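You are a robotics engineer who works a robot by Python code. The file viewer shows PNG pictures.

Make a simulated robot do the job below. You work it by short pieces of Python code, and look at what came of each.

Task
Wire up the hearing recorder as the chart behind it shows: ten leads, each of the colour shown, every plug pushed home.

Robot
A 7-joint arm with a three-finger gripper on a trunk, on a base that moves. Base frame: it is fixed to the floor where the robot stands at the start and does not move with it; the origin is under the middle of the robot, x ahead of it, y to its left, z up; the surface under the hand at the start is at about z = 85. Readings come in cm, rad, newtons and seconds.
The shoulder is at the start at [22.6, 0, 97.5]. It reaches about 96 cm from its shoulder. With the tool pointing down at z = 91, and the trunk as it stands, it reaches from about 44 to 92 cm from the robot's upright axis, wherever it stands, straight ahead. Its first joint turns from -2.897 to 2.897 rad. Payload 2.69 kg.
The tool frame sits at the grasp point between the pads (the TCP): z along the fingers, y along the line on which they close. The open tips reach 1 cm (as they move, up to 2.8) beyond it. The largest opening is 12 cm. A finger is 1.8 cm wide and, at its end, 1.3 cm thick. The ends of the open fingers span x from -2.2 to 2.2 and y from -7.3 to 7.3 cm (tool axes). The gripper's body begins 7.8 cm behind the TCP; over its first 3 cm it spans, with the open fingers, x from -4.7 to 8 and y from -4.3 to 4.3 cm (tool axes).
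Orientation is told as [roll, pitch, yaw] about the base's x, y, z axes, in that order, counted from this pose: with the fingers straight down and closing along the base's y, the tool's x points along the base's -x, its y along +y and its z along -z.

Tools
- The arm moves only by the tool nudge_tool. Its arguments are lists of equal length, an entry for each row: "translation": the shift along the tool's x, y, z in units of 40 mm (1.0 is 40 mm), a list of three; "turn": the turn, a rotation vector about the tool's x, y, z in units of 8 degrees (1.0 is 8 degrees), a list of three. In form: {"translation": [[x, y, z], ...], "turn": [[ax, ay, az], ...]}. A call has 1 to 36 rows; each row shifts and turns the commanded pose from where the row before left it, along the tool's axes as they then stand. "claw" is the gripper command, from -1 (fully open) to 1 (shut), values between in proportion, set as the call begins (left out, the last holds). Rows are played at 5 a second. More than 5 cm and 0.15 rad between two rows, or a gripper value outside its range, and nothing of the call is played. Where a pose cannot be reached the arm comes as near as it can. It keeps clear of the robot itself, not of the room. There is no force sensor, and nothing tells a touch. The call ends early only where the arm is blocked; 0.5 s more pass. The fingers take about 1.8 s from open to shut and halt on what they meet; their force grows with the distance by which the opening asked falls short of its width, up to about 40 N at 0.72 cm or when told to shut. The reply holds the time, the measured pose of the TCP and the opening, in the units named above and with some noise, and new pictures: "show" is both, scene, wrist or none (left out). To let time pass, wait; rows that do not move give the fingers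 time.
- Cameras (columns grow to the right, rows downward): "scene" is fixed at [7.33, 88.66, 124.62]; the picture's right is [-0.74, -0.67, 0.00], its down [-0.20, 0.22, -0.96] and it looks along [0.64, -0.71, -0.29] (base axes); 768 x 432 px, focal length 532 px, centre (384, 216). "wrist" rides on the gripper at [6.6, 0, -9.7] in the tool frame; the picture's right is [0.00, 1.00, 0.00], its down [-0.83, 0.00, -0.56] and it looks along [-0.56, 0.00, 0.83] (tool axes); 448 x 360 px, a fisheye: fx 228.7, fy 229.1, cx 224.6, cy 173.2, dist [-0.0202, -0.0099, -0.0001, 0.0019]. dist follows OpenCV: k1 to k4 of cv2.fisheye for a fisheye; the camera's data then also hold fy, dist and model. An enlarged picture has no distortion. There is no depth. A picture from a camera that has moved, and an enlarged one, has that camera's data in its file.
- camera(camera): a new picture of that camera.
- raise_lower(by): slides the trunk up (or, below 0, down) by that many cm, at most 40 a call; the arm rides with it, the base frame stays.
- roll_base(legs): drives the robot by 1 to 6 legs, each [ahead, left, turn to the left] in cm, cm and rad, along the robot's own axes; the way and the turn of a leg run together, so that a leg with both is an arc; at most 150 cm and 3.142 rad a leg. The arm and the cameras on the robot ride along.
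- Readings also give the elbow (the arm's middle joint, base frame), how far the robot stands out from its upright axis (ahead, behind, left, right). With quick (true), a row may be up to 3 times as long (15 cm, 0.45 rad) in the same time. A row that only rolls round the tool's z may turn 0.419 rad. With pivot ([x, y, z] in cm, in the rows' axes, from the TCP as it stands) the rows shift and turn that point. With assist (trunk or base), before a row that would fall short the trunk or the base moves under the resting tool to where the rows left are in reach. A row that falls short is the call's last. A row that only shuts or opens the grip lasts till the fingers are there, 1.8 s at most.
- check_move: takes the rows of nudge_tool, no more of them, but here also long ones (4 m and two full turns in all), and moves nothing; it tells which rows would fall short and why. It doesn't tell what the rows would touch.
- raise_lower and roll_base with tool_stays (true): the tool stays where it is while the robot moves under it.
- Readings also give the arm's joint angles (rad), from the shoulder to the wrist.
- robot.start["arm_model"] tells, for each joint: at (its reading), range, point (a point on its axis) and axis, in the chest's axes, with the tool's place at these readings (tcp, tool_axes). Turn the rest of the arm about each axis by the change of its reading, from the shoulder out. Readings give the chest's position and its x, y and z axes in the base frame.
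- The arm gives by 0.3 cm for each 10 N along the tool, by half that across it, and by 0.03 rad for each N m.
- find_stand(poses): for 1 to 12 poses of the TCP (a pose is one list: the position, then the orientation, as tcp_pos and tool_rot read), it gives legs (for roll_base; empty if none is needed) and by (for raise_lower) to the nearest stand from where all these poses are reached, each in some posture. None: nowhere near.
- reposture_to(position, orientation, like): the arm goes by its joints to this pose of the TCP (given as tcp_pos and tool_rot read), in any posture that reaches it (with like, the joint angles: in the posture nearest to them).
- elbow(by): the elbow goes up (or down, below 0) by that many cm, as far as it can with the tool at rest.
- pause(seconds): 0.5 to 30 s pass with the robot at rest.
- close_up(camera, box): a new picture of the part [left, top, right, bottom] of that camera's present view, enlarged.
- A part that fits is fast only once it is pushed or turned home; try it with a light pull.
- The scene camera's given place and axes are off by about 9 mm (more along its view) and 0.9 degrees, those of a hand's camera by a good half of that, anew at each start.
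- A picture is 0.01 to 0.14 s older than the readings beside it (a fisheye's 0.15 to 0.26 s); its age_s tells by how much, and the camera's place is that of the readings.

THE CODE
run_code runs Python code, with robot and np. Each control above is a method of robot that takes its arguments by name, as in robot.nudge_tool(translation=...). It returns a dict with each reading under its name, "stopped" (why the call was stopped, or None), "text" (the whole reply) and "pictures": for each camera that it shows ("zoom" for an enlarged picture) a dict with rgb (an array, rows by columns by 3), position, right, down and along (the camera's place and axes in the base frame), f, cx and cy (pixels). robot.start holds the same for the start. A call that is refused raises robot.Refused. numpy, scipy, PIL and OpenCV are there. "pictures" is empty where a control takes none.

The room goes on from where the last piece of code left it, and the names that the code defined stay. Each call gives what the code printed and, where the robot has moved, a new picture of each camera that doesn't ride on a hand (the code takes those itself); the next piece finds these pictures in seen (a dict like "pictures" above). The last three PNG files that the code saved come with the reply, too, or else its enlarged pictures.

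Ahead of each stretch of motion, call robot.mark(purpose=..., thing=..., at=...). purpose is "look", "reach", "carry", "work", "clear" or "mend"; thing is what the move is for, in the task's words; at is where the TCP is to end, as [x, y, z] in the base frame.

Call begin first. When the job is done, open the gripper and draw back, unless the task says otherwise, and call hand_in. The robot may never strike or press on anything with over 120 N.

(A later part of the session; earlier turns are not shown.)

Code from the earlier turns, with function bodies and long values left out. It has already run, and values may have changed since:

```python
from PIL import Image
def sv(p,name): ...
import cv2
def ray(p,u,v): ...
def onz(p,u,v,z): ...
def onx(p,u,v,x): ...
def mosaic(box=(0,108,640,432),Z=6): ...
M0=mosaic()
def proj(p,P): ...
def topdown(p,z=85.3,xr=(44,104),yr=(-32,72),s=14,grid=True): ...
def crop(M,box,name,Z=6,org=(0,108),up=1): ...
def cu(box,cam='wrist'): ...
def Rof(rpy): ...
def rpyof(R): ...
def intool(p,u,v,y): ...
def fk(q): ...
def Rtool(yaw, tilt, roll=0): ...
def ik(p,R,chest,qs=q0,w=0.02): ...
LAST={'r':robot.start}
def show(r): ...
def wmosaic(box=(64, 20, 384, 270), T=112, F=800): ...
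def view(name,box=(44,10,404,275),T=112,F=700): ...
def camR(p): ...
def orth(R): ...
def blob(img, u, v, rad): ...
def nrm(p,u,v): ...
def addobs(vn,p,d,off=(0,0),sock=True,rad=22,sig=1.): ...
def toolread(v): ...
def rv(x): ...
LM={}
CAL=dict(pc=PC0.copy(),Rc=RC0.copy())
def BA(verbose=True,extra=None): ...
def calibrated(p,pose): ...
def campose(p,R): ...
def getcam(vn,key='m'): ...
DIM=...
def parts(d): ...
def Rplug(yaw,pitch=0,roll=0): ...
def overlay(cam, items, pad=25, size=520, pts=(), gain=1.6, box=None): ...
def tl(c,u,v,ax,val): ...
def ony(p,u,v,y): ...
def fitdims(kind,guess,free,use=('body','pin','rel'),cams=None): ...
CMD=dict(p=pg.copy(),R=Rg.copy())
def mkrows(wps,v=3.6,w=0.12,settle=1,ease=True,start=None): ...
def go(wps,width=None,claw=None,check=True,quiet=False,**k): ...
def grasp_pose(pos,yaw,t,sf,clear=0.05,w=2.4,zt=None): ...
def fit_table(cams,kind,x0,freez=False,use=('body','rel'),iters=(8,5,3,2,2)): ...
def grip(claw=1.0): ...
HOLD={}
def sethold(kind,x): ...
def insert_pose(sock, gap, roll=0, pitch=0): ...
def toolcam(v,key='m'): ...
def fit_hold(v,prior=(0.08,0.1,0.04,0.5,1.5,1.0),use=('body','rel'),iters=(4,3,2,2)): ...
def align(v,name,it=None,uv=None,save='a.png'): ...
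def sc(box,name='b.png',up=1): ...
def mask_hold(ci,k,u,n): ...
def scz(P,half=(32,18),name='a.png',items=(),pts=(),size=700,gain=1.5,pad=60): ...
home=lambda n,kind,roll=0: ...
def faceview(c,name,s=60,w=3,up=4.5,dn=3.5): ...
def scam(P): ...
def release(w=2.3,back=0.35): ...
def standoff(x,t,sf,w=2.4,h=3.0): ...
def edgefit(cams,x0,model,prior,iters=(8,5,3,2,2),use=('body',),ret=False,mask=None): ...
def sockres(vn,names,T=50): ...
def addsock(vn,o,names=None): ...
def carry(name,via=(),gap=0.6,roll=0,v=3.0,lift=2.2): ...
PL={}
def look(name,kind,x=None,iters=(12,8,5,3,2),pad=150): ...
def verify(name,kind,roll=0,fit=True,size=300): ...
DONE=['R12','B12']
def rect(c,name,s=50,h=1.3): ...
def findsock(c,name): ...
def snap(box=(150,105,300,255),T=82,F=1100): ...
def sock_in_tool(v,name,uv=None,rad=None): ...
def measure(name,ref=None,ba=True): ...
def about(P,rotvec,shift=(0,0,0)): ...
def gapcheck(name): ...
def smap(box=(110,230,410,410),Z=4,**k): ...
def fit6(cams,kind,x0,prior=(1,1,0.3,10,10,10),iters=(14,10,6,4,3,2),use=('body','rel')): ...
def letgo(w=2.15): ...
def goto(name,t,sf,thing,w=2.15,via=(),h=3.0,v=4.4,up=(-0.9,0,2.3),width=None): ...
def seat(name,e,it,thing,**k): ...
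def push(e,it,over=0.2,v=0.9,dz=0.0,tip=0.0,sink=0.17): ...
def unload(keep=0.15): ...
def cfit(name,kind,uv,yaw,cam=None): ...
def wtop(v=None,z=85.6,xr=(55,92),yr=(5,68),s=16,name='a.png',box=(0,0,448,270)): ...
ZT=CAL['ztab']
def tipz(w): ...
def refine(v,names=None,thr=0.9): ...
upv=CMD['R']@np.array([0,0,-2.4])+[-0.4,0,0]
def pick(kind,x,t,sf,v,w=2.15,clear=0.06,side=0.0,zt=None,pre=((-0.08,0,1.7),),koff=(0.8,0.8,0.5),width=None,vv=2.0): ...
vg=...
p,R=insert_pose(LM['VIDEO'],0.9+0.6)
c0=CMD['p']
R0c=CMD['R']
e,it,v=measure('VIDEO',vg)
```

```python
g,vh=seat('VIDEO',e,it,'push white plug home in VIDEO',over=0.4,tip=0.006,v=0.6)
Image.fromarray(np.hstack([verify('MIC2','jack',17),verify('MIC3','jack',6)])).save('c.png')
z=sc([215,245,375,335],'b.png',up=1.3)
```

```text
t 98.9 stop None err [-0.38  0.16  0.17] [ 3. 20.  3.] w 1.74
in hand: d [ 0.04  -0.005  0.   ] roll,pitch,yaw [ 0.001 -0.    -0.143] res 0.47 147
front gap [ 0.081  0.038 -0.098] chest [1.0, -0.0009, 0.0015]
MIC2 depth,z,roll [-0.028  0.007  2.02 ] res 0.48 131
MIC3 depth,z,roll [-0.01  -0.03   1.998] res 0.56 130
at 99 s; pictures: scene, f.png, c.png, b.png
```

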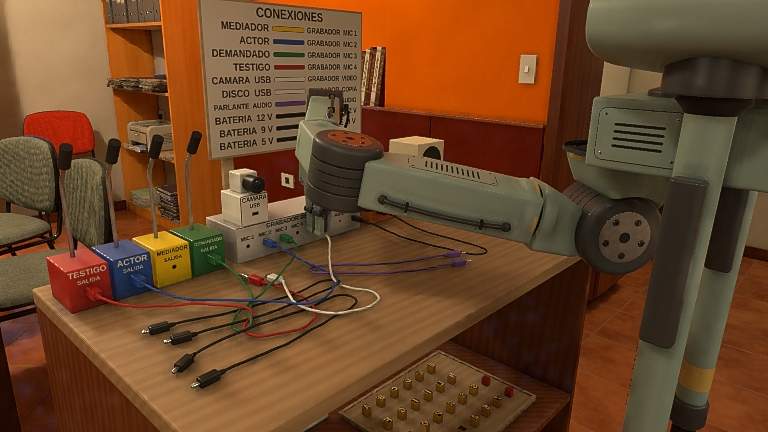

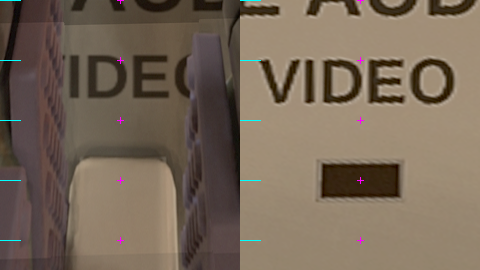

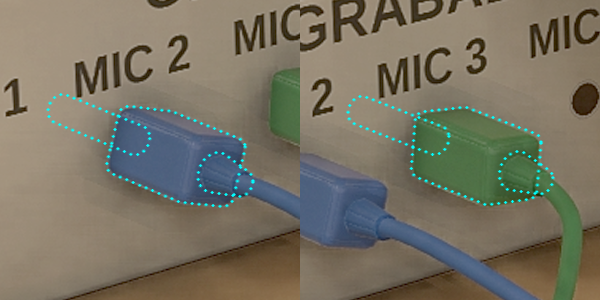

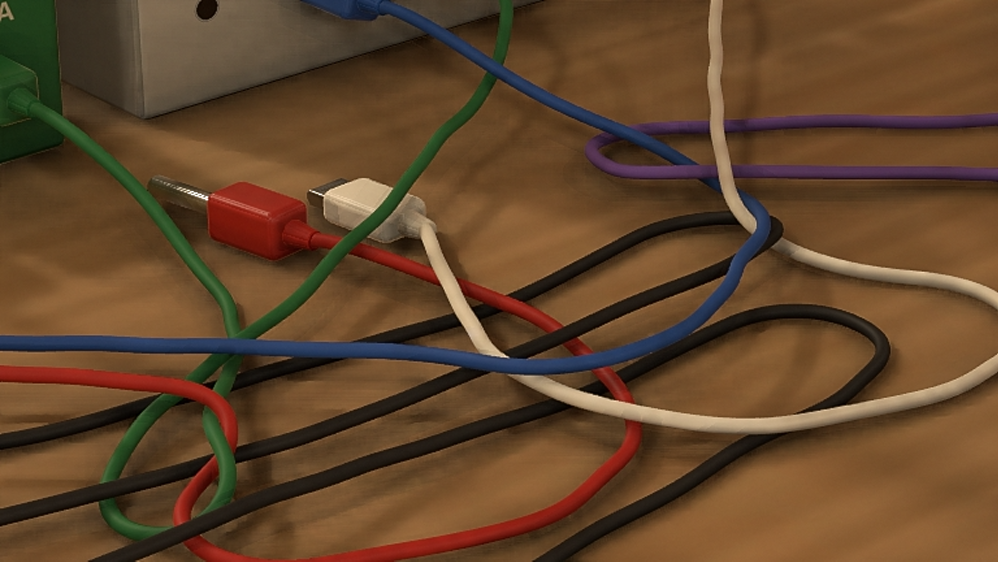

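```python
DONE.append('VIDEO')
c=getcam('scene');c=calibrated(M0,CAL['scene'])
def cyl(x0,x1,zc,r,y=33.3):
    an=np.linspace(0,2*np.pi,40,endpoint=False);return [np.c_[np.full(40,x),y+r*np.cos(an),zc+r*np.sin(an)] for x in (x0,x1)]
def drawpts(c,P,box,size=600):
    im=overlay(c,[],pts=[],size=size,pad=0,box=box,gain=2.2);b=np.array(box,float).reshape(2,2);cc=b.mean(0);s=size/(b[1]-b[0]).max()
    for u in proj(c,P): cv2.circle(im,(int((u[0]-cc[0])*s+size/2),int((u[1]-cc[1])*s+size/2)),1,(0,255,255),-1)
    return im
Image.fromarray(np.hstack([drawpts(c,np.vstack(cyl(89.9,92.4,100.3,1.6)),[1360,340,1620,600]),drawpts(calibrated(vh['w'],vh['pose']),np.vstack(cyl(89.9,92.4,100.3,1.6)),[290,160,448,318])])).save('a.png')
```

```text
at 99 s; pictures: a.png
```

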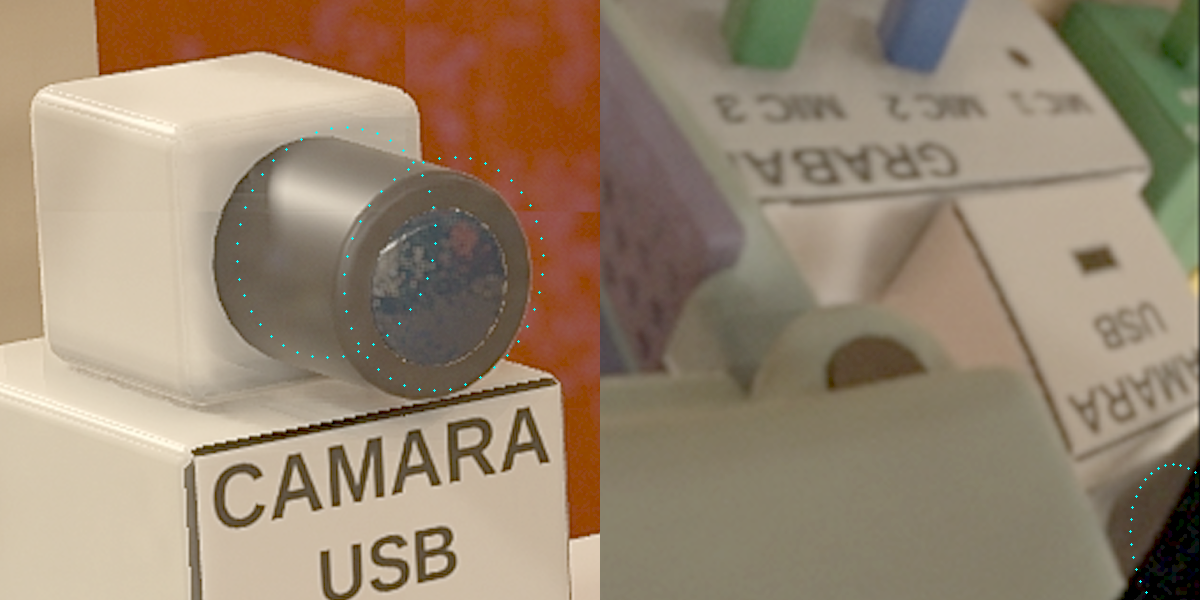

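```python
Image.fromarray(np.hstack([cfit('w1','usb',(275,279),2),cfit('r2','jack',(256,281),5)])).save('b.png')
robot.mark(purpose='clear',thing='white plug in VIDEO',at=(CMD['p']+[-2,0,2.5]).round(1).tolist())
unload();letgo(2.35)
p,R=grasp_pose([*PL['w1'][:2],0],PL['w1'][2],0,0.72);c0=CMD['p'];R0c=CMD['R']
robot.mark(purpose='reach',thing='white lead, plug for CAMARA USB',at=p.round(1).tolist())
go([(c0+[-0.7,0,2.3],R0c),(np.array([81,27,94.3]),Rtool(0,3)),(p+[-2.8,0,3.6],R)],v=3.6,settle=3)
v=look('w1','usb',pad=220);refine(v)
PL['w1'],it=fit_table([getcam(v['name'])],'usb',PL['w1'])
Image.fromarray(np.hstack([np.array(Image.open('l.png')),scz(np.r_[PL['w1'][:2],87]+[-2,0,0],name=None,size=520,pad=210)])).save('l.png')
```

```text
plug [81.398 37.728  4.865 85.107] res 0.28 115
plug [82.648 40.834  6.716 85.107] res 0.82 138
back 0.29
open t 100.0 w 2.38
t 102.5 tcp [75.77, 37.58, 91.43] err [ 0.08  0.1  -0.01] [-1. -1.  2.] w 2.38 q [-1.34  1.7   1.36  1.82 -1.76 -1.74 -0.6 ] el [ 43.  52. 108.] ch 102.64
plug [81.522 37.516  5.082 85.107] res 0.59 142
  MIC4 [ 0.01 -0.08];  COPIA [ 0.02 -0.08]; pose fix [ 0.006 -0.016  0.056] tool-cmd [0.041 0.115 0.087]
plug [81.572 37.5    5.157 85.107] res 0.66 139
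at 103 s; pictures: scene, b.png, l.png
```

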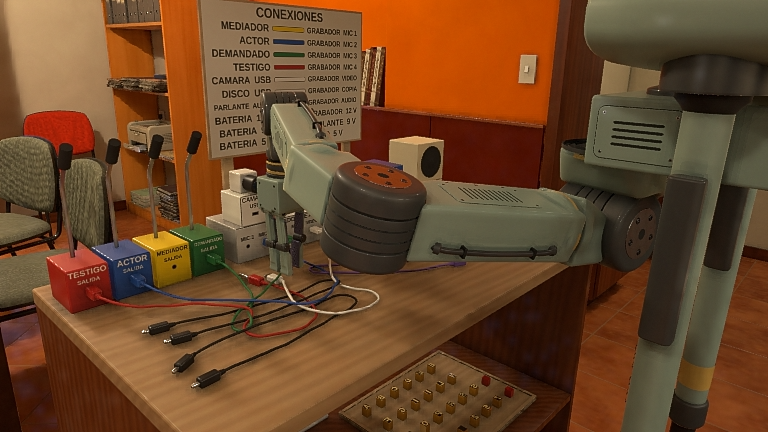

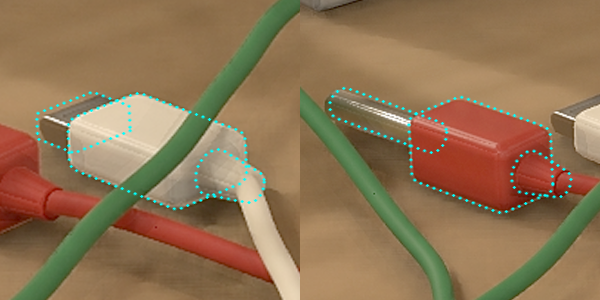

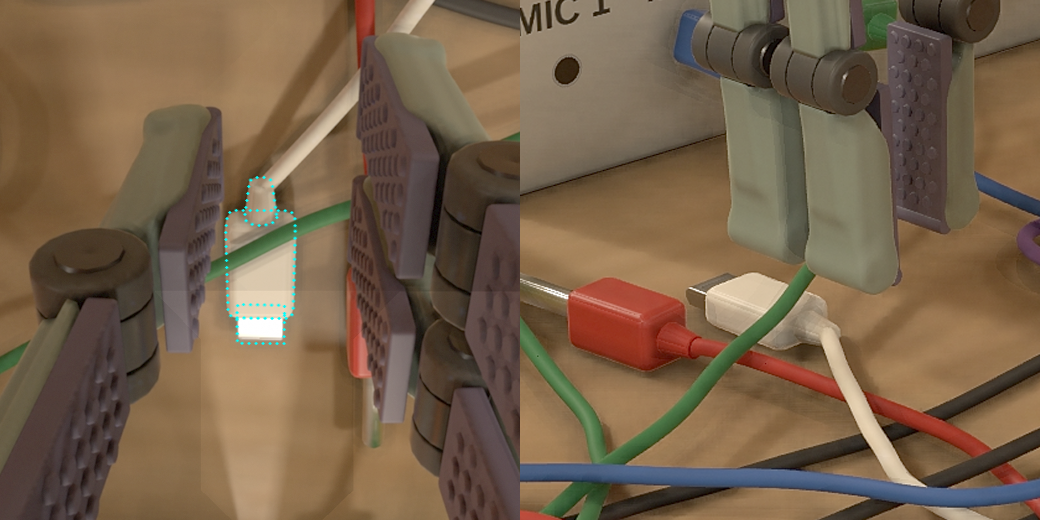

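```python
def cmask(rgb,col):
    h=cv2.cvtColor(rgb,cv2.COLOR_RGB2HSV).astype(int);H,S,V=h[...,0],h[...,1],h[...,2]
    return dict(green=(H>38)&(H<80)&(S>90),blue=(H>98)&(H<120)&(S>80),red=((H<6)|(H>174))&(S>150),white=(S<85)&(V>135),purple=(H>130)&(H<160)&(S>80),yellow=(H>19)&(H<30)&(S>200),black=(V<55)&(S<140))[col]
def cable3d(cw,cs_,col,org,yaw,zr=(85.3,90),rad=7):
    dw=cv2.distanceTransform(cmask(cw['rgb'],col).astype(np.uint8),cv2.DIST_L2,3);ds=cv2.distanceTransform(cmask(cs_['rgb'],col).astype(np.uint8),cv2.DIST_L2,3)
    pts=np.argwhere((dw>=cv2.dilate(dw,np.ones((3,3)))-0.3)&(dw>5)&(dw<22));keep=[]
    for p in pts:
        if all(np.hypot(*(p-k))>45 for k in keep): keep.append(p)
    F=Rplug(yaw)
    for v_,u in keep:
        zs=np.arange(*zr,0.04);P=np.array([onz(cw,u,v_,z) for z in zs]);uv=np.round(proj(cs_,P)).astype(int)
        ok=(uv[:,0]>=0)&(uv[:,1]>=0)&(uv[:,0]<ds.shape[1])&(uv[:,1]<ds.shape[0]);d=np.zeros(len(zs));d[ok]=ds[uv[ok,1],uv[ok,0]]
        if d.max()>3:
            q=F.T@(P[np.argmax(d)]-np.r_[org,ZT])
            if np.hypot(q[0]+2,q[1])<rad: print(col,'s %.1f y %.1f h %.1f'%(-q[0],q[1],q[2]),end=' | ')
    print()
cw=getcam(v['name']);z=scam([79,38,86])
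for col in('green','white','red'): cable3d(cw,z,col,PL['w1'][:2],PL['w1'][2])
F=Rplug(PL['w1'][2]);d=DIM['jack'];print([ (F.T@(np.r_[PL['r2'][:2],0]+Rplug(PL['r2'][2])@[s,y,0]-np.r_[PL['w1'][:2],0])).round(2)[:2] for s,y in((0,-.73),(-2.7,-.73),(-3.6,-.27))])
Image.fromarray(verify('VIDEO','usb')).save('c.png')
```

```text
green s 5.2 y 5.5 h 1.4 | green s 3.3 y 1.8 h 1.2 | green s 2.9 y 1.1 h 1.2 | green s 2.6 y 0.3 h 1.3 | green s 2.1 y -0.4 h 1.2 | 

red s 7.9 y 2.1 h 0.4 | red s 7.2 y 2.2 h 0.5 | red s 0.2 y 2.4 h 0.7 | red s -0.8 y 2.5 h 1.0 | 
[array([1.39, 2.49]), array([-1.31,  2.42]), array([-2.22,  2.86])]
VIDEO depth,z,roll [-0.013 -0.027  0.208] res 0.36 103
at 103 s; pictures: c.png
```

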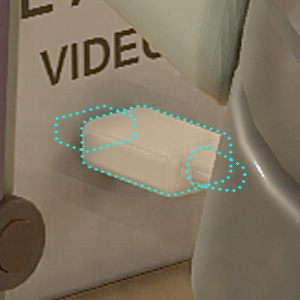

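```python
x=PL['w1'];F=Rplug(x[2]);p,R=grasp_pose([x[0],x[1],0],x[2],10.5,0.72,clear=0.05,w=2.35)
off=(v['tool'][0]-v['cmd'][0])*[0.8,0.8,0.5];pc_=p-off+F[:,1]*-0.15
go([(pc_+F@[2.0,0,3.3],Rtool(x[2],8)),(pc_+F@[3.2,0,1.9],R),(pc_+F@[3.0,0,0.3],R),(pc_+F@[0.8,0,0.15],R),(pc_,R)],v=1.6,settle=3)
v=look('w1','usb',pad=110)
q=v['tool'];pl=np.r_[PL['w1'][:2],ZT+0.48];A=q[0]+q[1]@[-2.2,0,tipz(2.35)];B=q[0]+q[1]@[2.2,0,tipz(2.35)];F=Rplug(PL['w1'][2])
print('sf',(pl-A)@F[:,0],'side',(pl-A)@F[:,1],'clear',B[2]-ZT)
Image.fromarray(np.hstack([np.array(Image.open('l.png')),scz(pl+[-2,0,0.5],name=None,size=520,pad=170)])).save('l.png')
```

```text
t 105.0 tcp [78.27, 37.09, 88.1] err [ 0.08  0.14 -0.05] [-1.  0.  1.] w 2.38 q [-1.38  1.63  1.4   1.92 -1.57 -1.57 -0.64] el [ 42.  53. 106.] ch 103.26
plug [81.488 37.553  7.774 85.107] res 0.66 107
sf 0.5685703788822302 side 0.12929829175818386 clear 0.08034312474353555
at 105 s; pictures: scene, l.png
```

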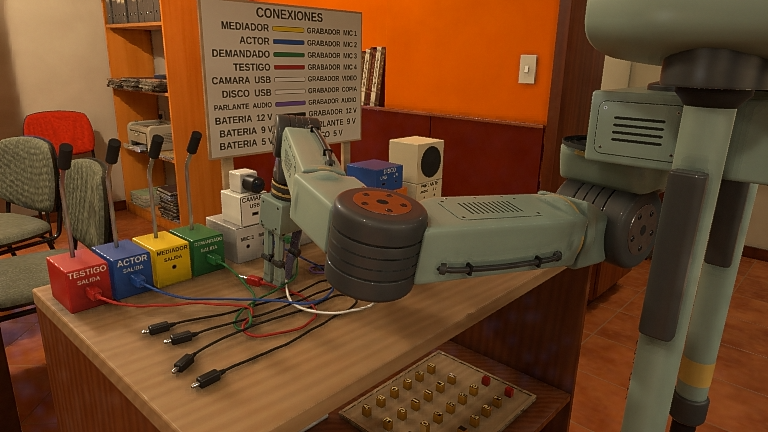

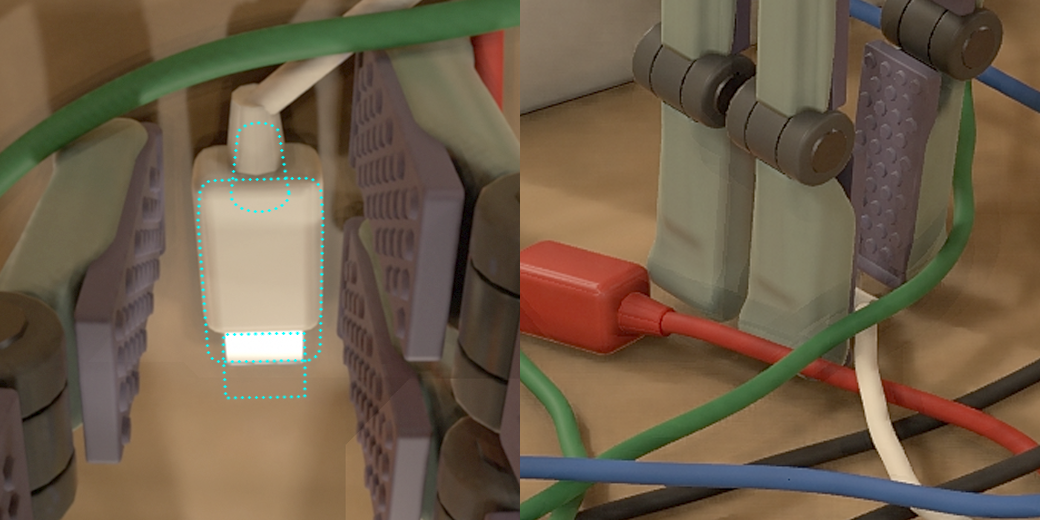

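```python
x=PL['w1'].copy();x[:2]-=Rplug(x[2])[:2,0]*0.6
PL['w1'],it=fit_table([getcam(v['name'])],'usb',x,iters=(5,4,3,2))
def rel(name,kind,v,w=2.35):
    q=v['tool'];pl=np.r_[PL[name][:2],ZT+DIM[kind]['H']/2];A=q[0]+q[1]@[-2.2,0,tipz(w)];B=q[0]+q[1]@[2.2,0,tipz(w)];F=Rplug(PL[name][2])
    print('sf',round((pl-A)@F[:,0],2),'side',round((pl-A)@F[:,1],2),'clear',round(B[2]-ZT,2))
rel('w1','usb',v)
x=PL['w1'];p,R=grasp_pose([x[0],x[1],0],x[2]-4,10.5,0.85,clear=0.06,w=3.3);off=v['tool'][0]-v['cmd'][0]
r=robot.nudge_tool(translation=[[0,0,0]],turn=[[0,0,0]],claw=1-3.4/6)
go([(p-off+Rplug(x[2])[:,1]*0.15,R)],v=0.5,settle=3)
v=look('w1','usb',pad=110,iters=(8,5,3,2));rel('w1','usb',v,3.4)
```

```text
plug [80.913 37.48   8.625 85.107] res 0.68 149
sf -0.01 side 0.13 clear 0.08
t 107.1 tcp [77.33, 37.27, 88.22] err [0.04 0.08 0.07] [ 0. -1.  3.] w 3.4 q [-1.4   1.62  1.39  1.95 -1.57 -1.57 -0.64] el [ 41.  53. 106.] ch 103.26
plug [80.808 37.434  7.997 85.107] res 0.6 146
sf 0.86 side -0.21 clear 0.07
at 107 s; pictures: scene, l.png
```

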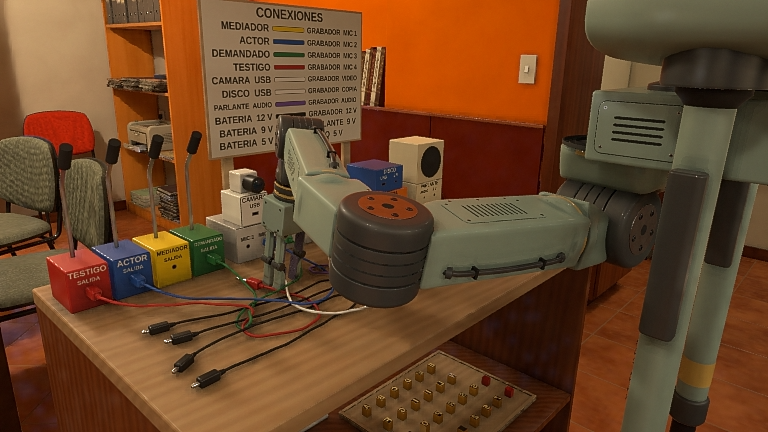

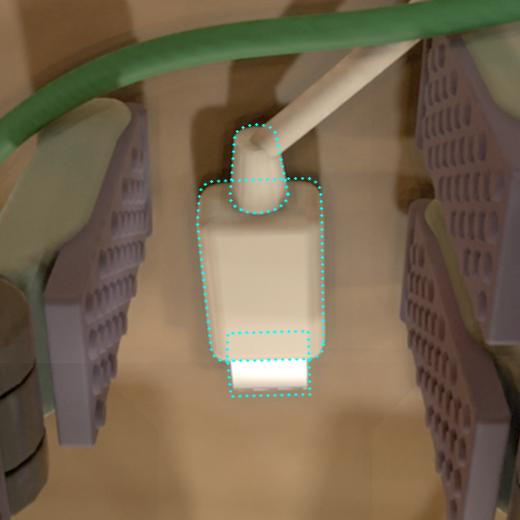

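```python
def close_here(name,kind,v,iters=(14,10,6,4,3,2),zt=None):
    grip();d=DIM[kind];x=PL[name];vg=snap(box=(150,105,300,262),T=85);p=(v['tool'][0]+vg['tool'][0])/2;R=CMD['R']
    pp=R.T@(np.r_[x[:2],(zt or ZT)+d['H']/2]-p);pp[1]=-0.02;yaw=np.degrees(np.arctan2(-R[0,1],R[1,1]))
    HOLD.update(kind=kind,pos=pp,R=R.T@Rplug(yaw))
    it=fit_hold(vg,prior=(0.4,0.1,0.004,0.05,0.05,0.3),iters=iters);HOLD['pos'],HOLD['R']=it[1],it[2]
    print('sf',(HOLD['pos']-[-2.2,0,tipz(d['W'])])@HOLD['R'][:,0])
    Image.fromarray(overlay(toolcam(vg),[it],size=450,pad=60)).save('g.png');return vg
vg=close_here('w1','usb',v)
```

```text
grip t 108.4 tcp [77.35, 37.23, 88.35] err [0.06 0.04 0.2 ] w 0.01 None
in hand: d [0.001 0.271 0.   ] roll,pitch,yaw [ 0.    -0.    -0.071] res 0.43 83
sf 0.8877808335628286
at 108 s; pictures: scene, g.png
```

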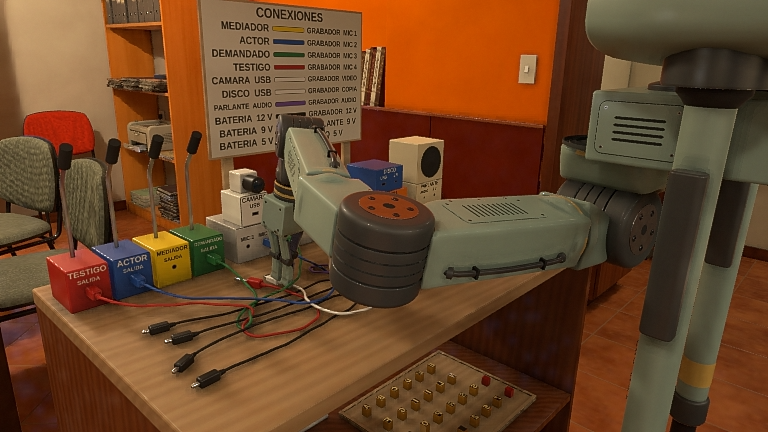

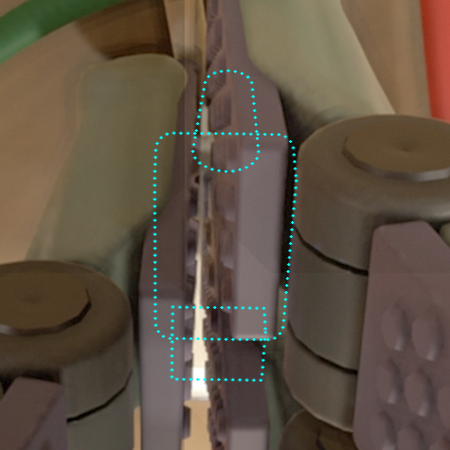

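```python
robot.mark(purpose='mend',thing='white plug slipped from the grip',at=(CMD['p']+[0,0,1.2]).round(1).tolist())
A=scz(np.r_[80,37.5,86],name=None,size=520,pad=170)
go([(CMD['p']+[0,0,0.9],CMD['R'])],width=3.6,v=0.5,settle=4)
v=look('w1','usb',pad=130,iters=(20,14,8,5,3,2));rel('w1','usb',v,3.6)
Image.fromarray(np.hstack([np.array(Image.open('l.png')),A,scz(np.r_[80,37.5,86],name=None,size=520,pad=170)])).save('l.png')
```

```text
t 110.1 tcp [77.51, 37.31, 89.1] err [0.22 0.12 0.05] [-4.  3.  4.] w 3.58 q [-1.4   1.63  1.38  1.94 -1.59 -1.58 -0.63] el [ 41.  53. 106.] ch 103.26
plug [81.628 37.859  1.49  85.107] res 0.62 92
sf 1.58 side 0.28 clear 0.95
at 110 s; pictures: scene, l.png
```

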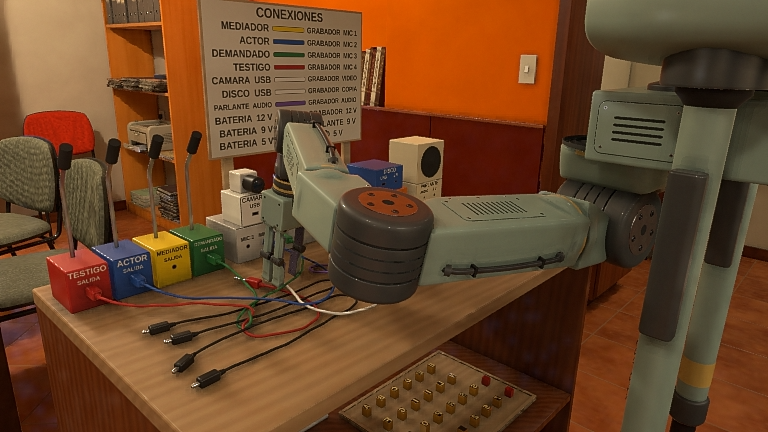

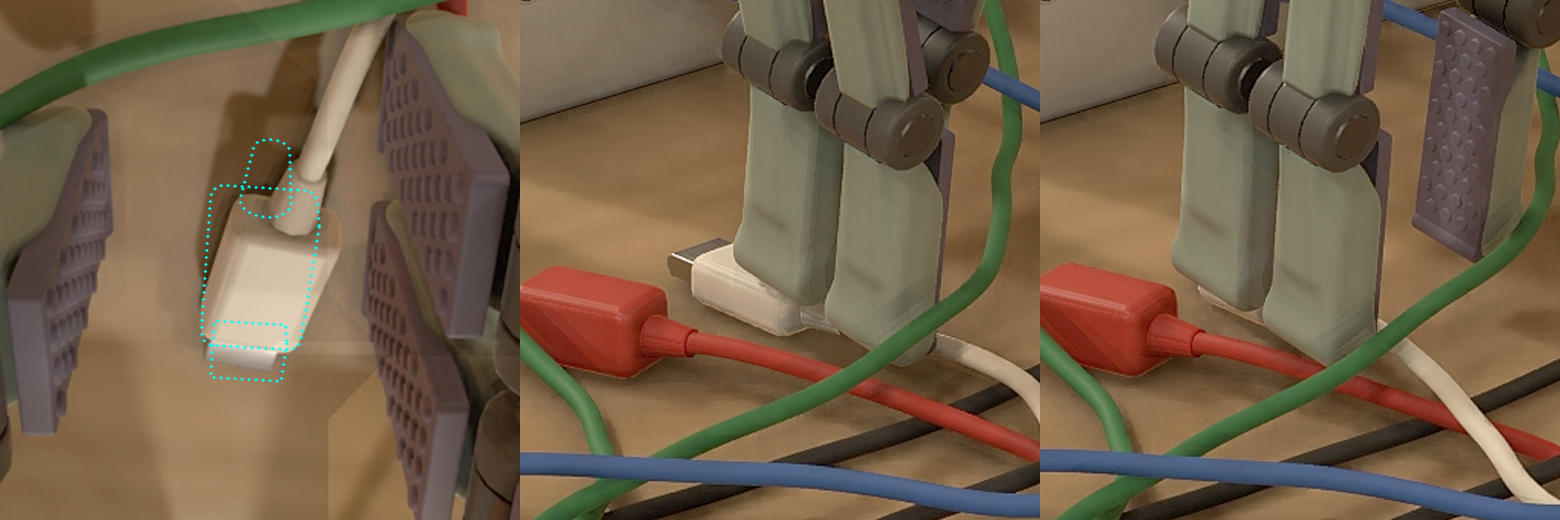

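```python
cw=getcam(v['name'])
best=None
for x0 in ([81.5,37.8,-12],[81.2,37.8,-15],[81.3,37.7,-8]):
    x,it=fit_table([cw],'usb',x0,iters=(10,8,5,3,2))
x6,it6=fit6([cw],'usb',[x[0],x[1],ZT+0.48,x[2],0,0],prior=(1,1,0.1,10,6,6),iters=(8,5,3,2))
Image.fromarray(np.hstack([overlay(cw,[it],size=450,pad=40),overlay(cw,[it6],size=450,pad=40)])).save('a.png')
```

```text
plug [81.616 37.781 -9.575 85.107] res 0.6 137
plug [81.612 37.781 -9.605 85.107] res 0.59 134
plug [81.615 37.782 -9.573 85.107] res 0.6 135
plug6 [81.569 37.794 85.585 -7.616 -7.464 -1.842] res 0.23 139 lowest {'body': np.float64(0.01), 'pin': np.float64(0.12), 'rel': np.float64(0.45)}
at 110 s; pictures: a.png
```

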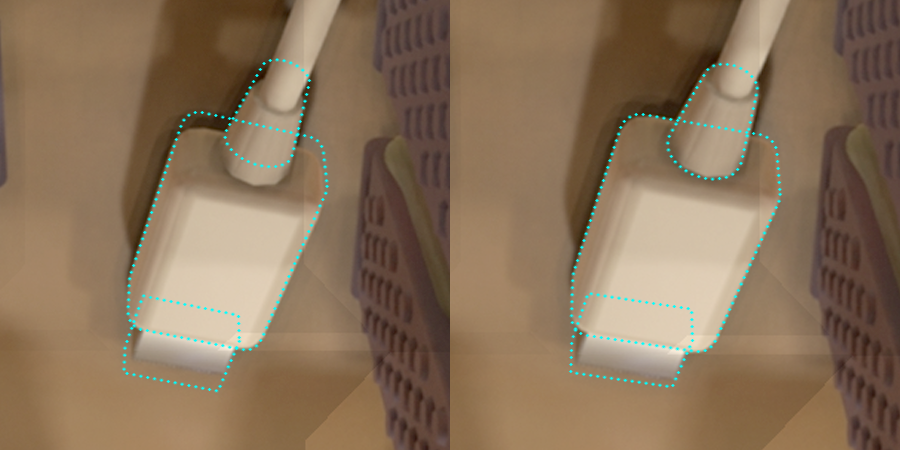

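```python
x6,it6=fit6([cw],'usb',[81.45,37.8,ZT+0.48,-7.5,-13,-2],prior=(1,1,0.05,10,10,6),iters=(5,4,3,2))
x=np.array([x6[0],x6[1],x6[3]]);p,R=grasp_pose([x[0],x[1],0],x[2],3,0.6,clear=0.08,w=2.8);off=(v['tool'][0]-v['cmd'][0])*[0.7,0.7,0.5]
go([(p-off+[0,0,0.5],R),(p-off,R)],v=0.8,w=0.09,settle=3,width=2.8)
v=snap();cw=getcam(v['name'])
x6b,it6=fit6([cw],'usb',x6,prior=(1,1,0.05,10,10,6),iters=(10,8,5,4,3,2))
PL['w1']=np.array([x6b[0],x6b[1],x6b[3],ZT]);rel('w1','usb',v,2.8)
Image.fromarray(np.hstack([overlay(cw,[it6],size=520,pad=90),scz(np.r_[80,37.5,86],name=None,size=520,pad=150,items=[it6])])).save('l.png')
```

```text
plug6 [81.552 37.793 85.589 -7.534 -8.156 -1.301] res 0.18 140 lowest {'body': np.float64(0.02), 'pin': np.float64(0.12), 'rel': np.float64(0.49)}
t 112.1 tcp [78.55, 38.1, 88.12] err [-0.    0.01  0.15] [4. 1. 3.] w 2.76 q [-1.31  1.64  1.42  1.78 -1.65 -1.66 -0.35] el [ 44.  52. 106.] ch 103.39
plug6 [ 81.317  37.716  85.589 -12.203  -8.885  -1.718] res 0.57 86 lowest {'body': np.float64(0.02), 'pin': np.float64(0.1), 'rel': np.float64(0.52)}
sf 0.46 side -0.06 clear 0.27
at 112 s; pictures: scene, l.png
```

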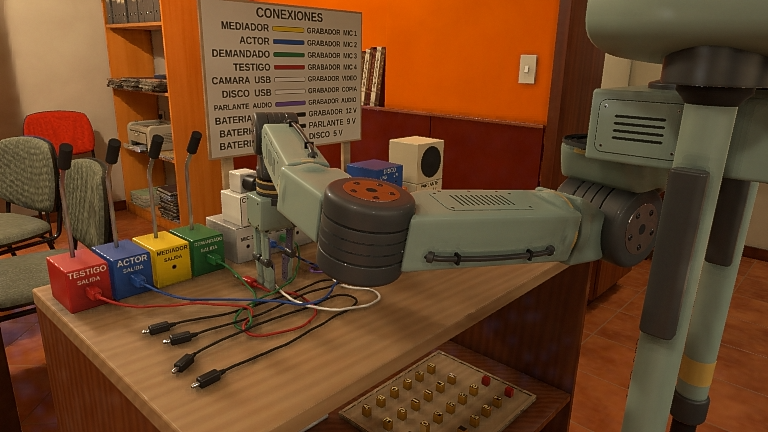

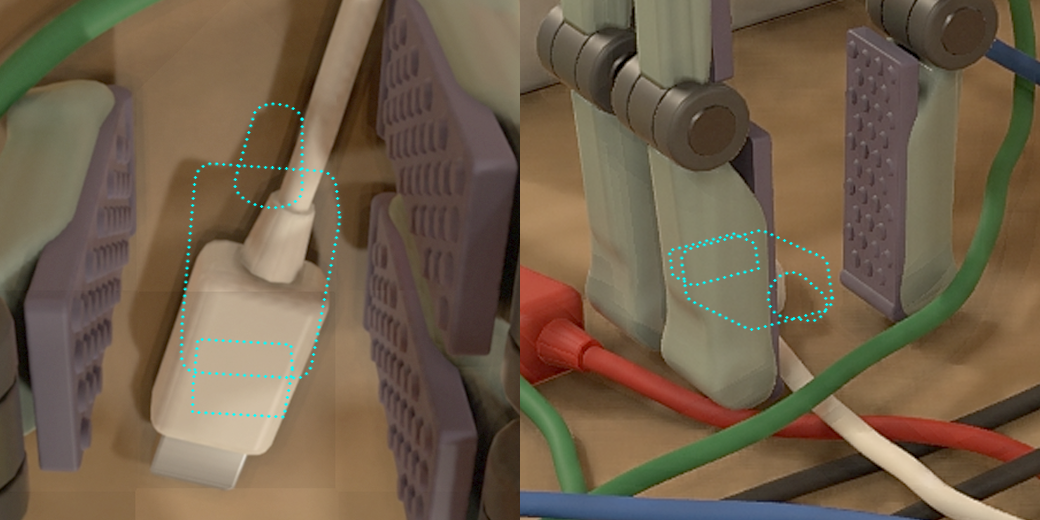

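```python
def coarse(c,kind,x0,rx=2.0,ryaw=30,z=None,pitch=0):
    d=DIM[kind]
    if 'lab' not in c:
        g=(255*(c['rgb']/255.)**0.7).astype(np.uint8);c['lab']=cv2.GaussianBlur(cv2.cvtColor(g,cv2.COLOR_RGB2LAB).astype(np.float32)*np.array([1,2,2],np.float32),(0,0),0.8)
    z=ZT+d['H']/2 if z is None else z;ppc=c['f']/np.linalg.norm(np.r_[x0[:2],z]-c['position'])
    L=cv2.GaussianBlur(c['lab'],(0,0),ppc*0.04);gx=cv2.Sobel(L,cv2.CV_32F,1,0);gy=cv2.Sobel(L,cv2.CV_32F,0,1);PP=parts(d);best=[]
    cen=np.r_[x0[:2],z]-Rplug(x0[2])[:,0]*1.35
    for yaw in np.arange(x0[2]-ryaw,x0[2]+ryaw+1,4):
        R=Rplug(yaw,pitch);pos=cen+R[:,0]*1.35;U=[];N=[];HH={k:cv2.convexHull(proj(c,PP[k]@R.T+pos).astype(np.float32)) for k in('body','rel')}
        for k in HH:
            q=HH[k][:,0];q=np.r_[q,q[:1]];S=np.r_[0,np.cumsum(np.linalg.norm(np.diff(q,axis=0),axis=1))]
            for t in np.arange(0,S[-1],ppc*0.12):
                j=min(np.searchsorted(S,t,'right')-1,len(S)-2);e=q[j+1]-q[j];le=np.linalg.norm(e)+1e-9;u=q[j]+e*(t-S[j])/le
                if any(cv2.pointPolygonTest(HH[o],(float(u[0]),float(u[1])),False)>0 for o in HH if o!=k): continue
                U.append(u);N.append([e[1]/le,-e[0]/le])
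        U=np.array(U);N=np.array(N,np.float32);a=np.arange(-rx,rx+.01,0.08);D=np.array([[i,j,0] for i in a for j in a]);sh=proj(c,cen+D)-proj(c,cen)
        X=(U[None,:,0]+sh[:,None,0]).astype(np.float32);Y=(U[None,:,1]+sh[:,None,1]).astype(np.float32)
        G=np.linalg.norm(cv2.remap(gx,X,Y,cv2.INTER_LINEAR)*N[None,:,0,None]+cv2.remap(gy,X,Y,cv2.INTER_LINEAR)*N[None,:,1,None],axis=2)
        sc_=np.sqrt(np.minimum(G,60)).mean(1);j=np.argmax(sc_);best.append((sc_[j],*(pos+D[j])[:2],yaw))
    b=max(best);return np.array(b[1:])
x=coarse(cw,'usb',[82.5,37.3,-18]);print(x)
x6b,it6=fit6([cw],'usb',[x[0],x[1],ZT+0.48,x[2],-3,0],prior=(1,1,0.05,10,10,6),iters=(6,4,3,2))
PL['w1']=np.array([x6b[0],x6b[1],x6b[3],ZT]);rel('w1','usb',v,2.8)
Image.fromarray(overlay(cw,[it6],size=450,pad=60)).save('l.png')
```

```text
[ 82.449  37.088 -24.   ]
plug6 [ 82.459  37.088  85.583 -23.292  -2.064  -0.29 ] res 0.14 150 lowest {'body': np.float64(0.0), 'pin': np.float64(0.22), 'rel': np.float64(0.19)}
sf 1.76 side -0.09 clear 0.27
at 112 s; pictures: l.png
```

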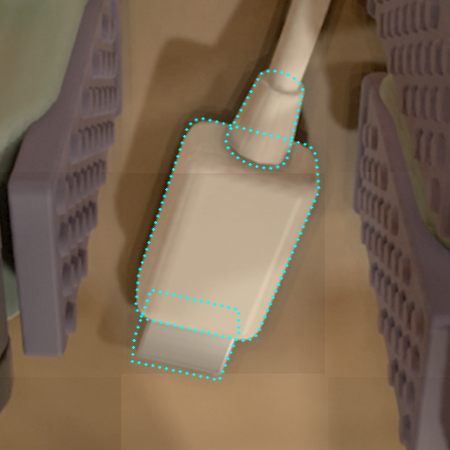

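```python
x=PL['w1'];cen=x[:2]-Rplug(x[2])[:2,0]*1.35;yaw=-7;fr=cen+Rplug(yaw)[:2,0]*1.35
p,R=grasp_pose([*fr,0],yaw,8.5,0.58,clear=0.0,w=2.0);off=np.array([0.02,0.05,0.0])
go([(p-off+[0,0,0.3],R)],v=0.7,settle=0,quiet=True)
go([(p-off,R)],v=0.15,settle=3,width=2.05,ease=False)
v=snap();cw=getcam(v['name']);x=coarse(cw,'usb',[*fr,yaw-5],rx=1.2,ryaw=16)
x6b,it6=fit6([cw],'usb',[x[0],x[1],ZT+0.48,x[2],0,0],prior=(1,1,0.05,10,10,6),iters=(6,4,3,2))
PL['w1']=np.array([x6b[0],x6b[1],x6b[3],ZT]);rel('w1','usb',v,2.05)
Image.fromarray(np.hstack([overlay(cw,[it6],size=480,pad=70),scz(np.r_[80.5,37.5,86],name=None,size=480,pad=150)])).save('l.png')
```

```text
t 114.5 tcp [79.49, 37.9, 88.38] err [0.08 0.11 0.32] [2. 0. 0.] w 2.1 q [-1.34  1.61  1.39  1.83 -1.6  -1.6  -0.37] el [ 43.  52. 106.] ch 103.39
plug6 [ 83.61   36.848  85.596 -18.081  -2.29   -0.619] res 0.16 144 lowest {'body': np.float64(0.01), 'pin': np.float64(0.22), 'rel': np.float64(0.22)}
sf 1.71 side -0.16 clear 0.29
at 115 s; pictures: scene, l.png
```

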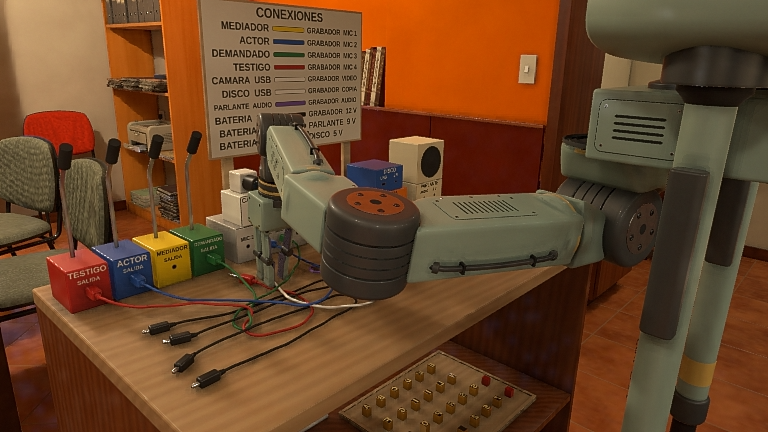

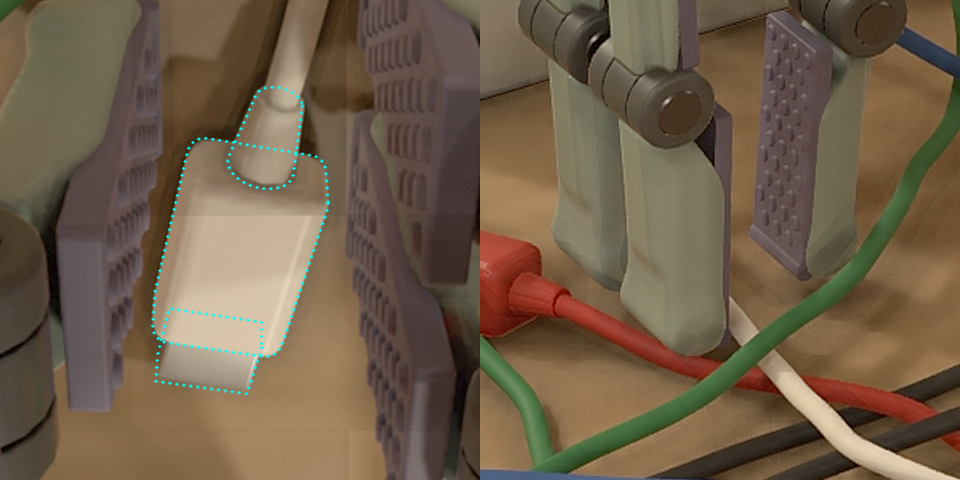

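```python
x=PL['w1'];p,R=grasp_pose([*x[:2],0],x[2]-1,8.5,0.58,clear=0.0,w=2.1);off=np.array([0.03,0.08,0.0]);c0=CMD['p']
go([(c0+[0,0,1.0],CMD['R']),(p-off+[0,0,0.9],R),(p-off,R)],v=0.7,w=0.1,settle=3)
v=snap();cw=getcam(v['name']);x=coarse(cw,'usb',x,rx=1.2,ryaw=12)
x6b,it6=fit6([cw],'usb',[x[0],x[1],ZT+0.48,x[2],0,0],prior=(1,1,0.05,10,10,6),iters=(6,4,3,2))
PL['w1']=np.array([x6b[0],x6b[1],x6b[3],ZT]);rel('w1','usb',v,2.05)
Image.fromarray(np.hstack([overlay(cw,[it6],size=480,pad=70),scz(np.r_[81.5,37.5,86],name=None,size=480,pad=150)])).save('l.png')
```

```text
t 116.6 tcp [80.65, 38.03, 88.39] err [0.05 0.23 0.32] [5. 1. 5.] w 2.1 q [-1.31  1.61  1.39  1.77 -1.62 -1.6  -0.13] el [ 44.  52. 105.] ch 103.34
plug6 [ 83.856  36.957  85.606 -22.114  -1.083  -1.9  ] res 0.41 144 lowest {'body': np.float64(0.0), 'pin': np.float64(0.24), 'rel': np.float64(0.17)}
sf 0.77 side 0.03 clear 0.31
at 117 s; pictures: scene, l.png
```

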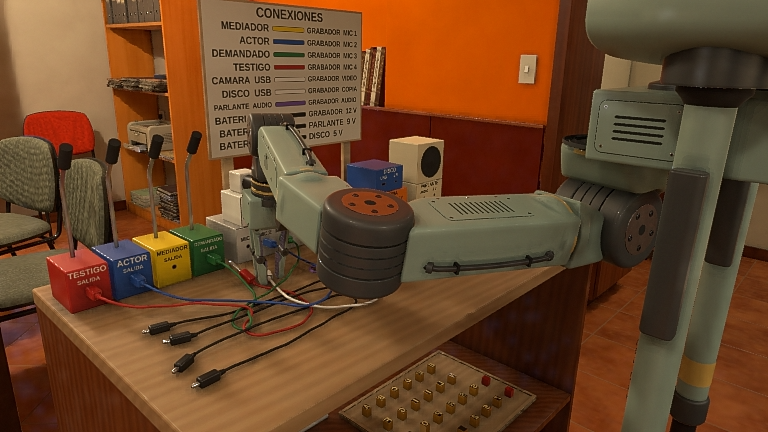

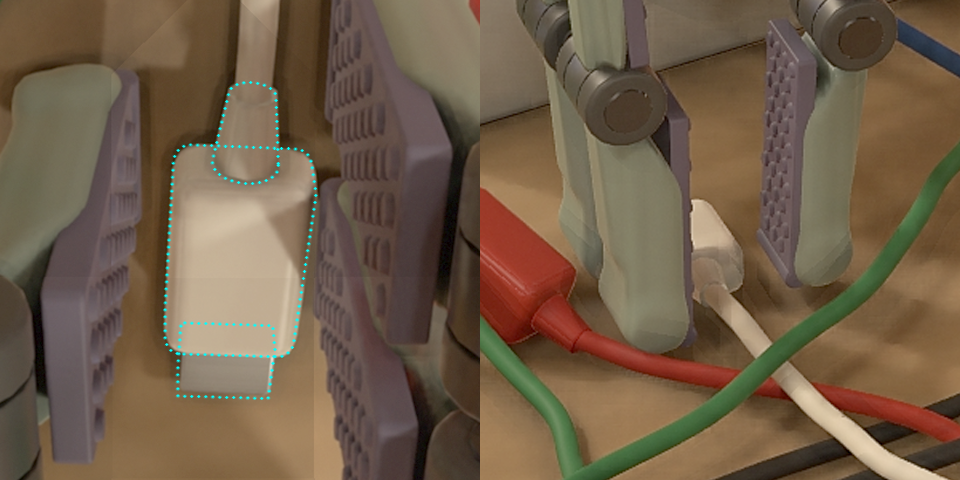

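```python
z=scam([80,39,86]);ds=cv2.distanceTransform(cmask(z['rgb'],'red').astype(np.uint8),cv2.DIST_L2,3)
pts=np.argwhere((ds>=cv2.dilate(ds,np.ones((3,3)))-0.2)&(ds>4)&(ds<11));keep=[]
for p_ in pts:
    if all(np.hypot(*(p_-k))>25 for k in keep): keep.append(p_)
P=np.array([onz(z,u,v_,ZT+0.25) for v_,u in keep]);print(P[(P[:,0]>73)&(P[:,1]<43.5)&(P[:,1]>38)].round(1)[:,:2].tolist())
q=v['tool'];T=np.array([q[0]+q[1]@[a,b,tipz(2.1)] for a in(0.4,2.2) for b in(1.05,2.35)]);print(T)
x=coarse(z,'jack',[83,41.5,20],rx=1.5,ryaw=24);x6r,itr=fit6([z],'jack',[x[0],x[1],ZT+0.72,x[2],0,0],prior=(1,1,0.1,10,10,10),iters=(6,4,3,2))
Image.fromarray(overlay(z,[itr],pts=list(T),size=560,pad=50)).save('a.png')
```

```text
[[81.4, 41.0], [80.2, 41.0], [79.2, 40.9], [78.4, 40.6], [76.7, 40.0], [75.6, 39.4], [74.7, 39.1], [73.8, 39.0]]
[[81.039 39.041 85.685]
 [81.459 40.271 85.69 ]
 [79.354 39.616 85.423]
 [79.773 40.847 85.428]]
plug6 [84.648 41.024 85.832 -2.814  1.448  0.826] res 0.92 59 lowest {'body': np.float64(-0.07), 'pin': np.float64(0.41), 'rel': np.float64(0.24)}
at 117 s; pictures: a.png
```

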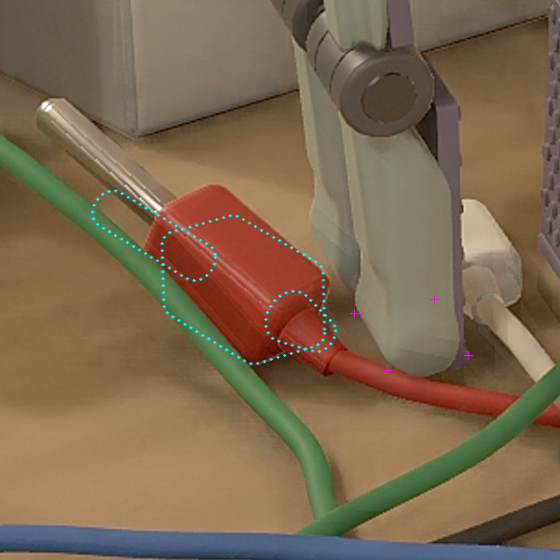

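```python
x=PL['w1'];F=Rplug(-19);yaw=-19
fr=np.r_[x[:2],0]+F@[0,-0.05,0];fr2=fr+F@[0,-0.85,0];off=np.array([0.03,0.1,0.0])
pa,Ra=grasp_pose(fr,yaw,2,0.7,clear=0.5,w=2.1);pb,_=grasp_pose(fr2,yaw,2,0.6,clear=0.45,w=2.1);p,R=grasp_pose(fr2+F@[0,0.1,0],yaw,8.5,0.58,clear=0.0,w=2.1)
go([(pa-off,Ra),(pb-off,Ra),(p-off,R)],v=0.5,w=0.07,settle=3)
v=snap();cw=getcam(v['name']);x=coarse(cw,'usb',[*fr2[:2],yaw],rx=1.2,ryaw=12)
x6b,it6=fit6([cw],'usb',[x[0],x[1],ZT+0.48,x[2],0,0],prior=(1,1,0.05,10,10,6),iters=(6,4,3,2))
PL['w1']=np.array([x6b[0],x6b[1],x6b[3],ZT]);rel('w1','usb',v,2.05)
Image.fromarray(np.hstack([overlay(cw,[it6],size=480,pad=70),scz(np.r_[81.5,38.5,86],name=None,size=480,pad=150)])).save('l.png')
```

```text
t 118.7 tcp [80.6, 37.32, 88.2] err [0.01 0.19 0.13] [-2.  3. -1.] w 2.1 q [-1.3   1.62  1.39  1.77 -1.64 -1.59 -0.15] el [ 45.  52. 105.] ch 102.72
plug6 [ 83.46   35.917  85.614 -29.604  -1.01   -2.024] res 0.39 150 lowest {'body': np.float64(0.01), 'pin': np.float64(0.25), 'rel': np.float64(0.18)}
sf 0.58 side -0.25 clear 0.14
at 119 s; pictures: scene, l.png
```

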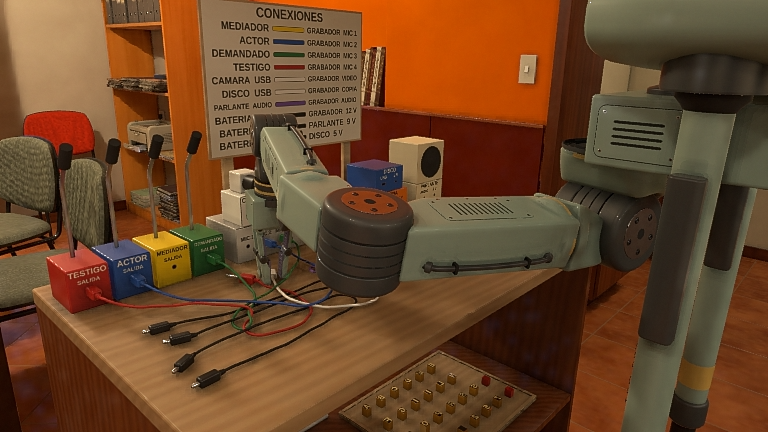

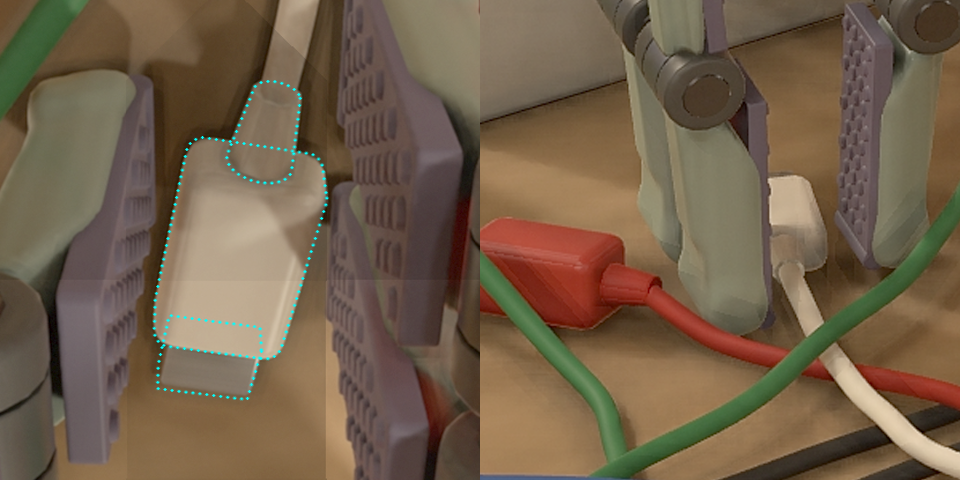

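```python
x=PL['w1'];cen=x[:2]-Rplug(x[2])[:2,0]*1.35;yaw=-22;fr=cen+Rplug(yaw)[:2,0]*1.35
p,R=grasp_pose([*fr,0],yaw,7.5,0.52,clear=-0.04,w=2.0);off=np.array([0.02,0.15,0.0])
go([(p-off,R)],v=0.3,settle=0,quiet=True)
PL['w1']=np.array([*fr,yaw,ZT]);v['tool']=(np.array(LAST['r']['tcp_pos']),R)
vg=close_here('w1','usb',v,iters=(10,6,4,3,2))
```

```text
grip t 120.0 tcp [80.74, 37.23, 87.94] err [ 0.05  0.16 -0.05] w 1.77 None
in hand: d [ 0.083 -0.004  0.   ] roll,pitch,yaw [ 0.001 -0.    -0.032] res 0.53 107
sf 0.5510425632621119
at 120 s; pictures: scene, g.png
```

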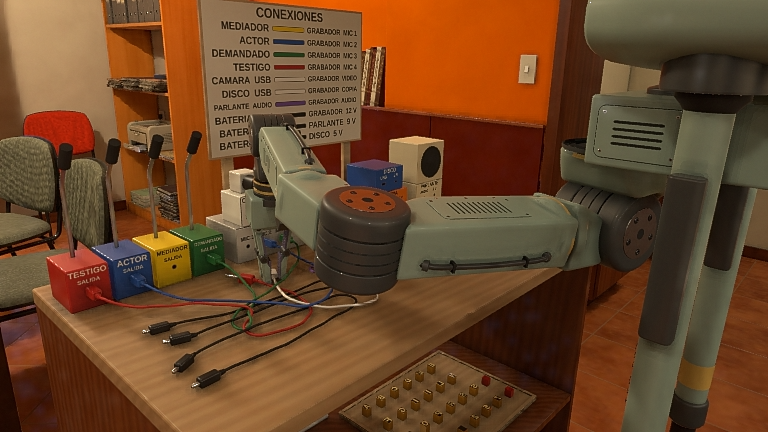

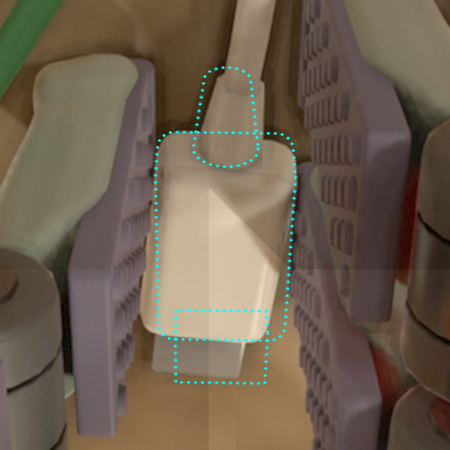

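```python
robot.mark(purpose='carry',thing='white plug to CAMARA USB',at=insert_pose(LM['CAM'],0)[0].round(1).tolist())
p,R=insert_pose(LM['CAM'],0.9+0.6,0,2);c0=CMD['p'];R0c=CMD['R']
go([(c0+[0.3,-0.1,2.5],R0c),(p+[-3.2,1.2,-1.3],Rtool(-6,9)),(p+[-1.1,0.1,0],R),(p,R)],v=2.6,settle=3)
def measure(name,ref=None,ba=True,prior=(0.15,0.1,0.004,0.05,0.05,0.3),iters=(6,4,3,2)):
    v=snap(box=(150,105,300,262),T=85)
    if ba: refine(v)
    it=fit_hold(v,prior=prior,iters=iters);e,it=align(v,name,it=it,save='m.png')
    ims=[np.array(Image.open('m.png'))]
    if ref is not None: ims.append(overlay(toolcam(ref),[it],pts=[it[1]+it[2][:,0]*(it[0]['l']+0.6)],size=500,gain=1.8,pad=45))
    Image.fromarray(np.hstack(ims)).save('m.png');return e,it,v
e,it,v=measure('CAM',vg,prior=(0.2,0.1,0.004,0.05,0.05,3),iters=(10,8,6,4,3,2))
q=v['tool'];Image.fromarray(scz(LM['CAM']+[-2.5,0,3],name=None,size=520,pad=200,items=[(it[0],q[0]+q[1]@it[1],q[1]@it[2])])).save('b.png')
```

```text
t 122.1 tcp [86.92, 33.48, 96.59] err [0.08 0.11 0.01] [ 0. -1. -4.] w 1.77 q [-1.09  1.78  1.34  1.55 -1.7  -1.66 -0.48] el [ 51.  48. 111.] ch 102.67
  MED [ 0.   -0.03];  MIC4 [-0.04 -0.08];  COPIA [-0.09 -0.08];  AUDIO [-0.12 -0.1 ]; pose fix [0.031 0.006 0.012] tool-cmd [0.065 0.149 0.068]
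in hand: d [-0.013 -0.221 -0.   ] roll,pitch,yaw [-0.    -0.001 -5.694] res 0.41 141
socket off [-0.008 -0.008] score 0.89
tip->socket (along, left, up) [ 0.55   0.165 -0.109] axis yaw,pitch deg [-5.857  2.066]
at 122 s; pictures: scene, m.png, b.png
```

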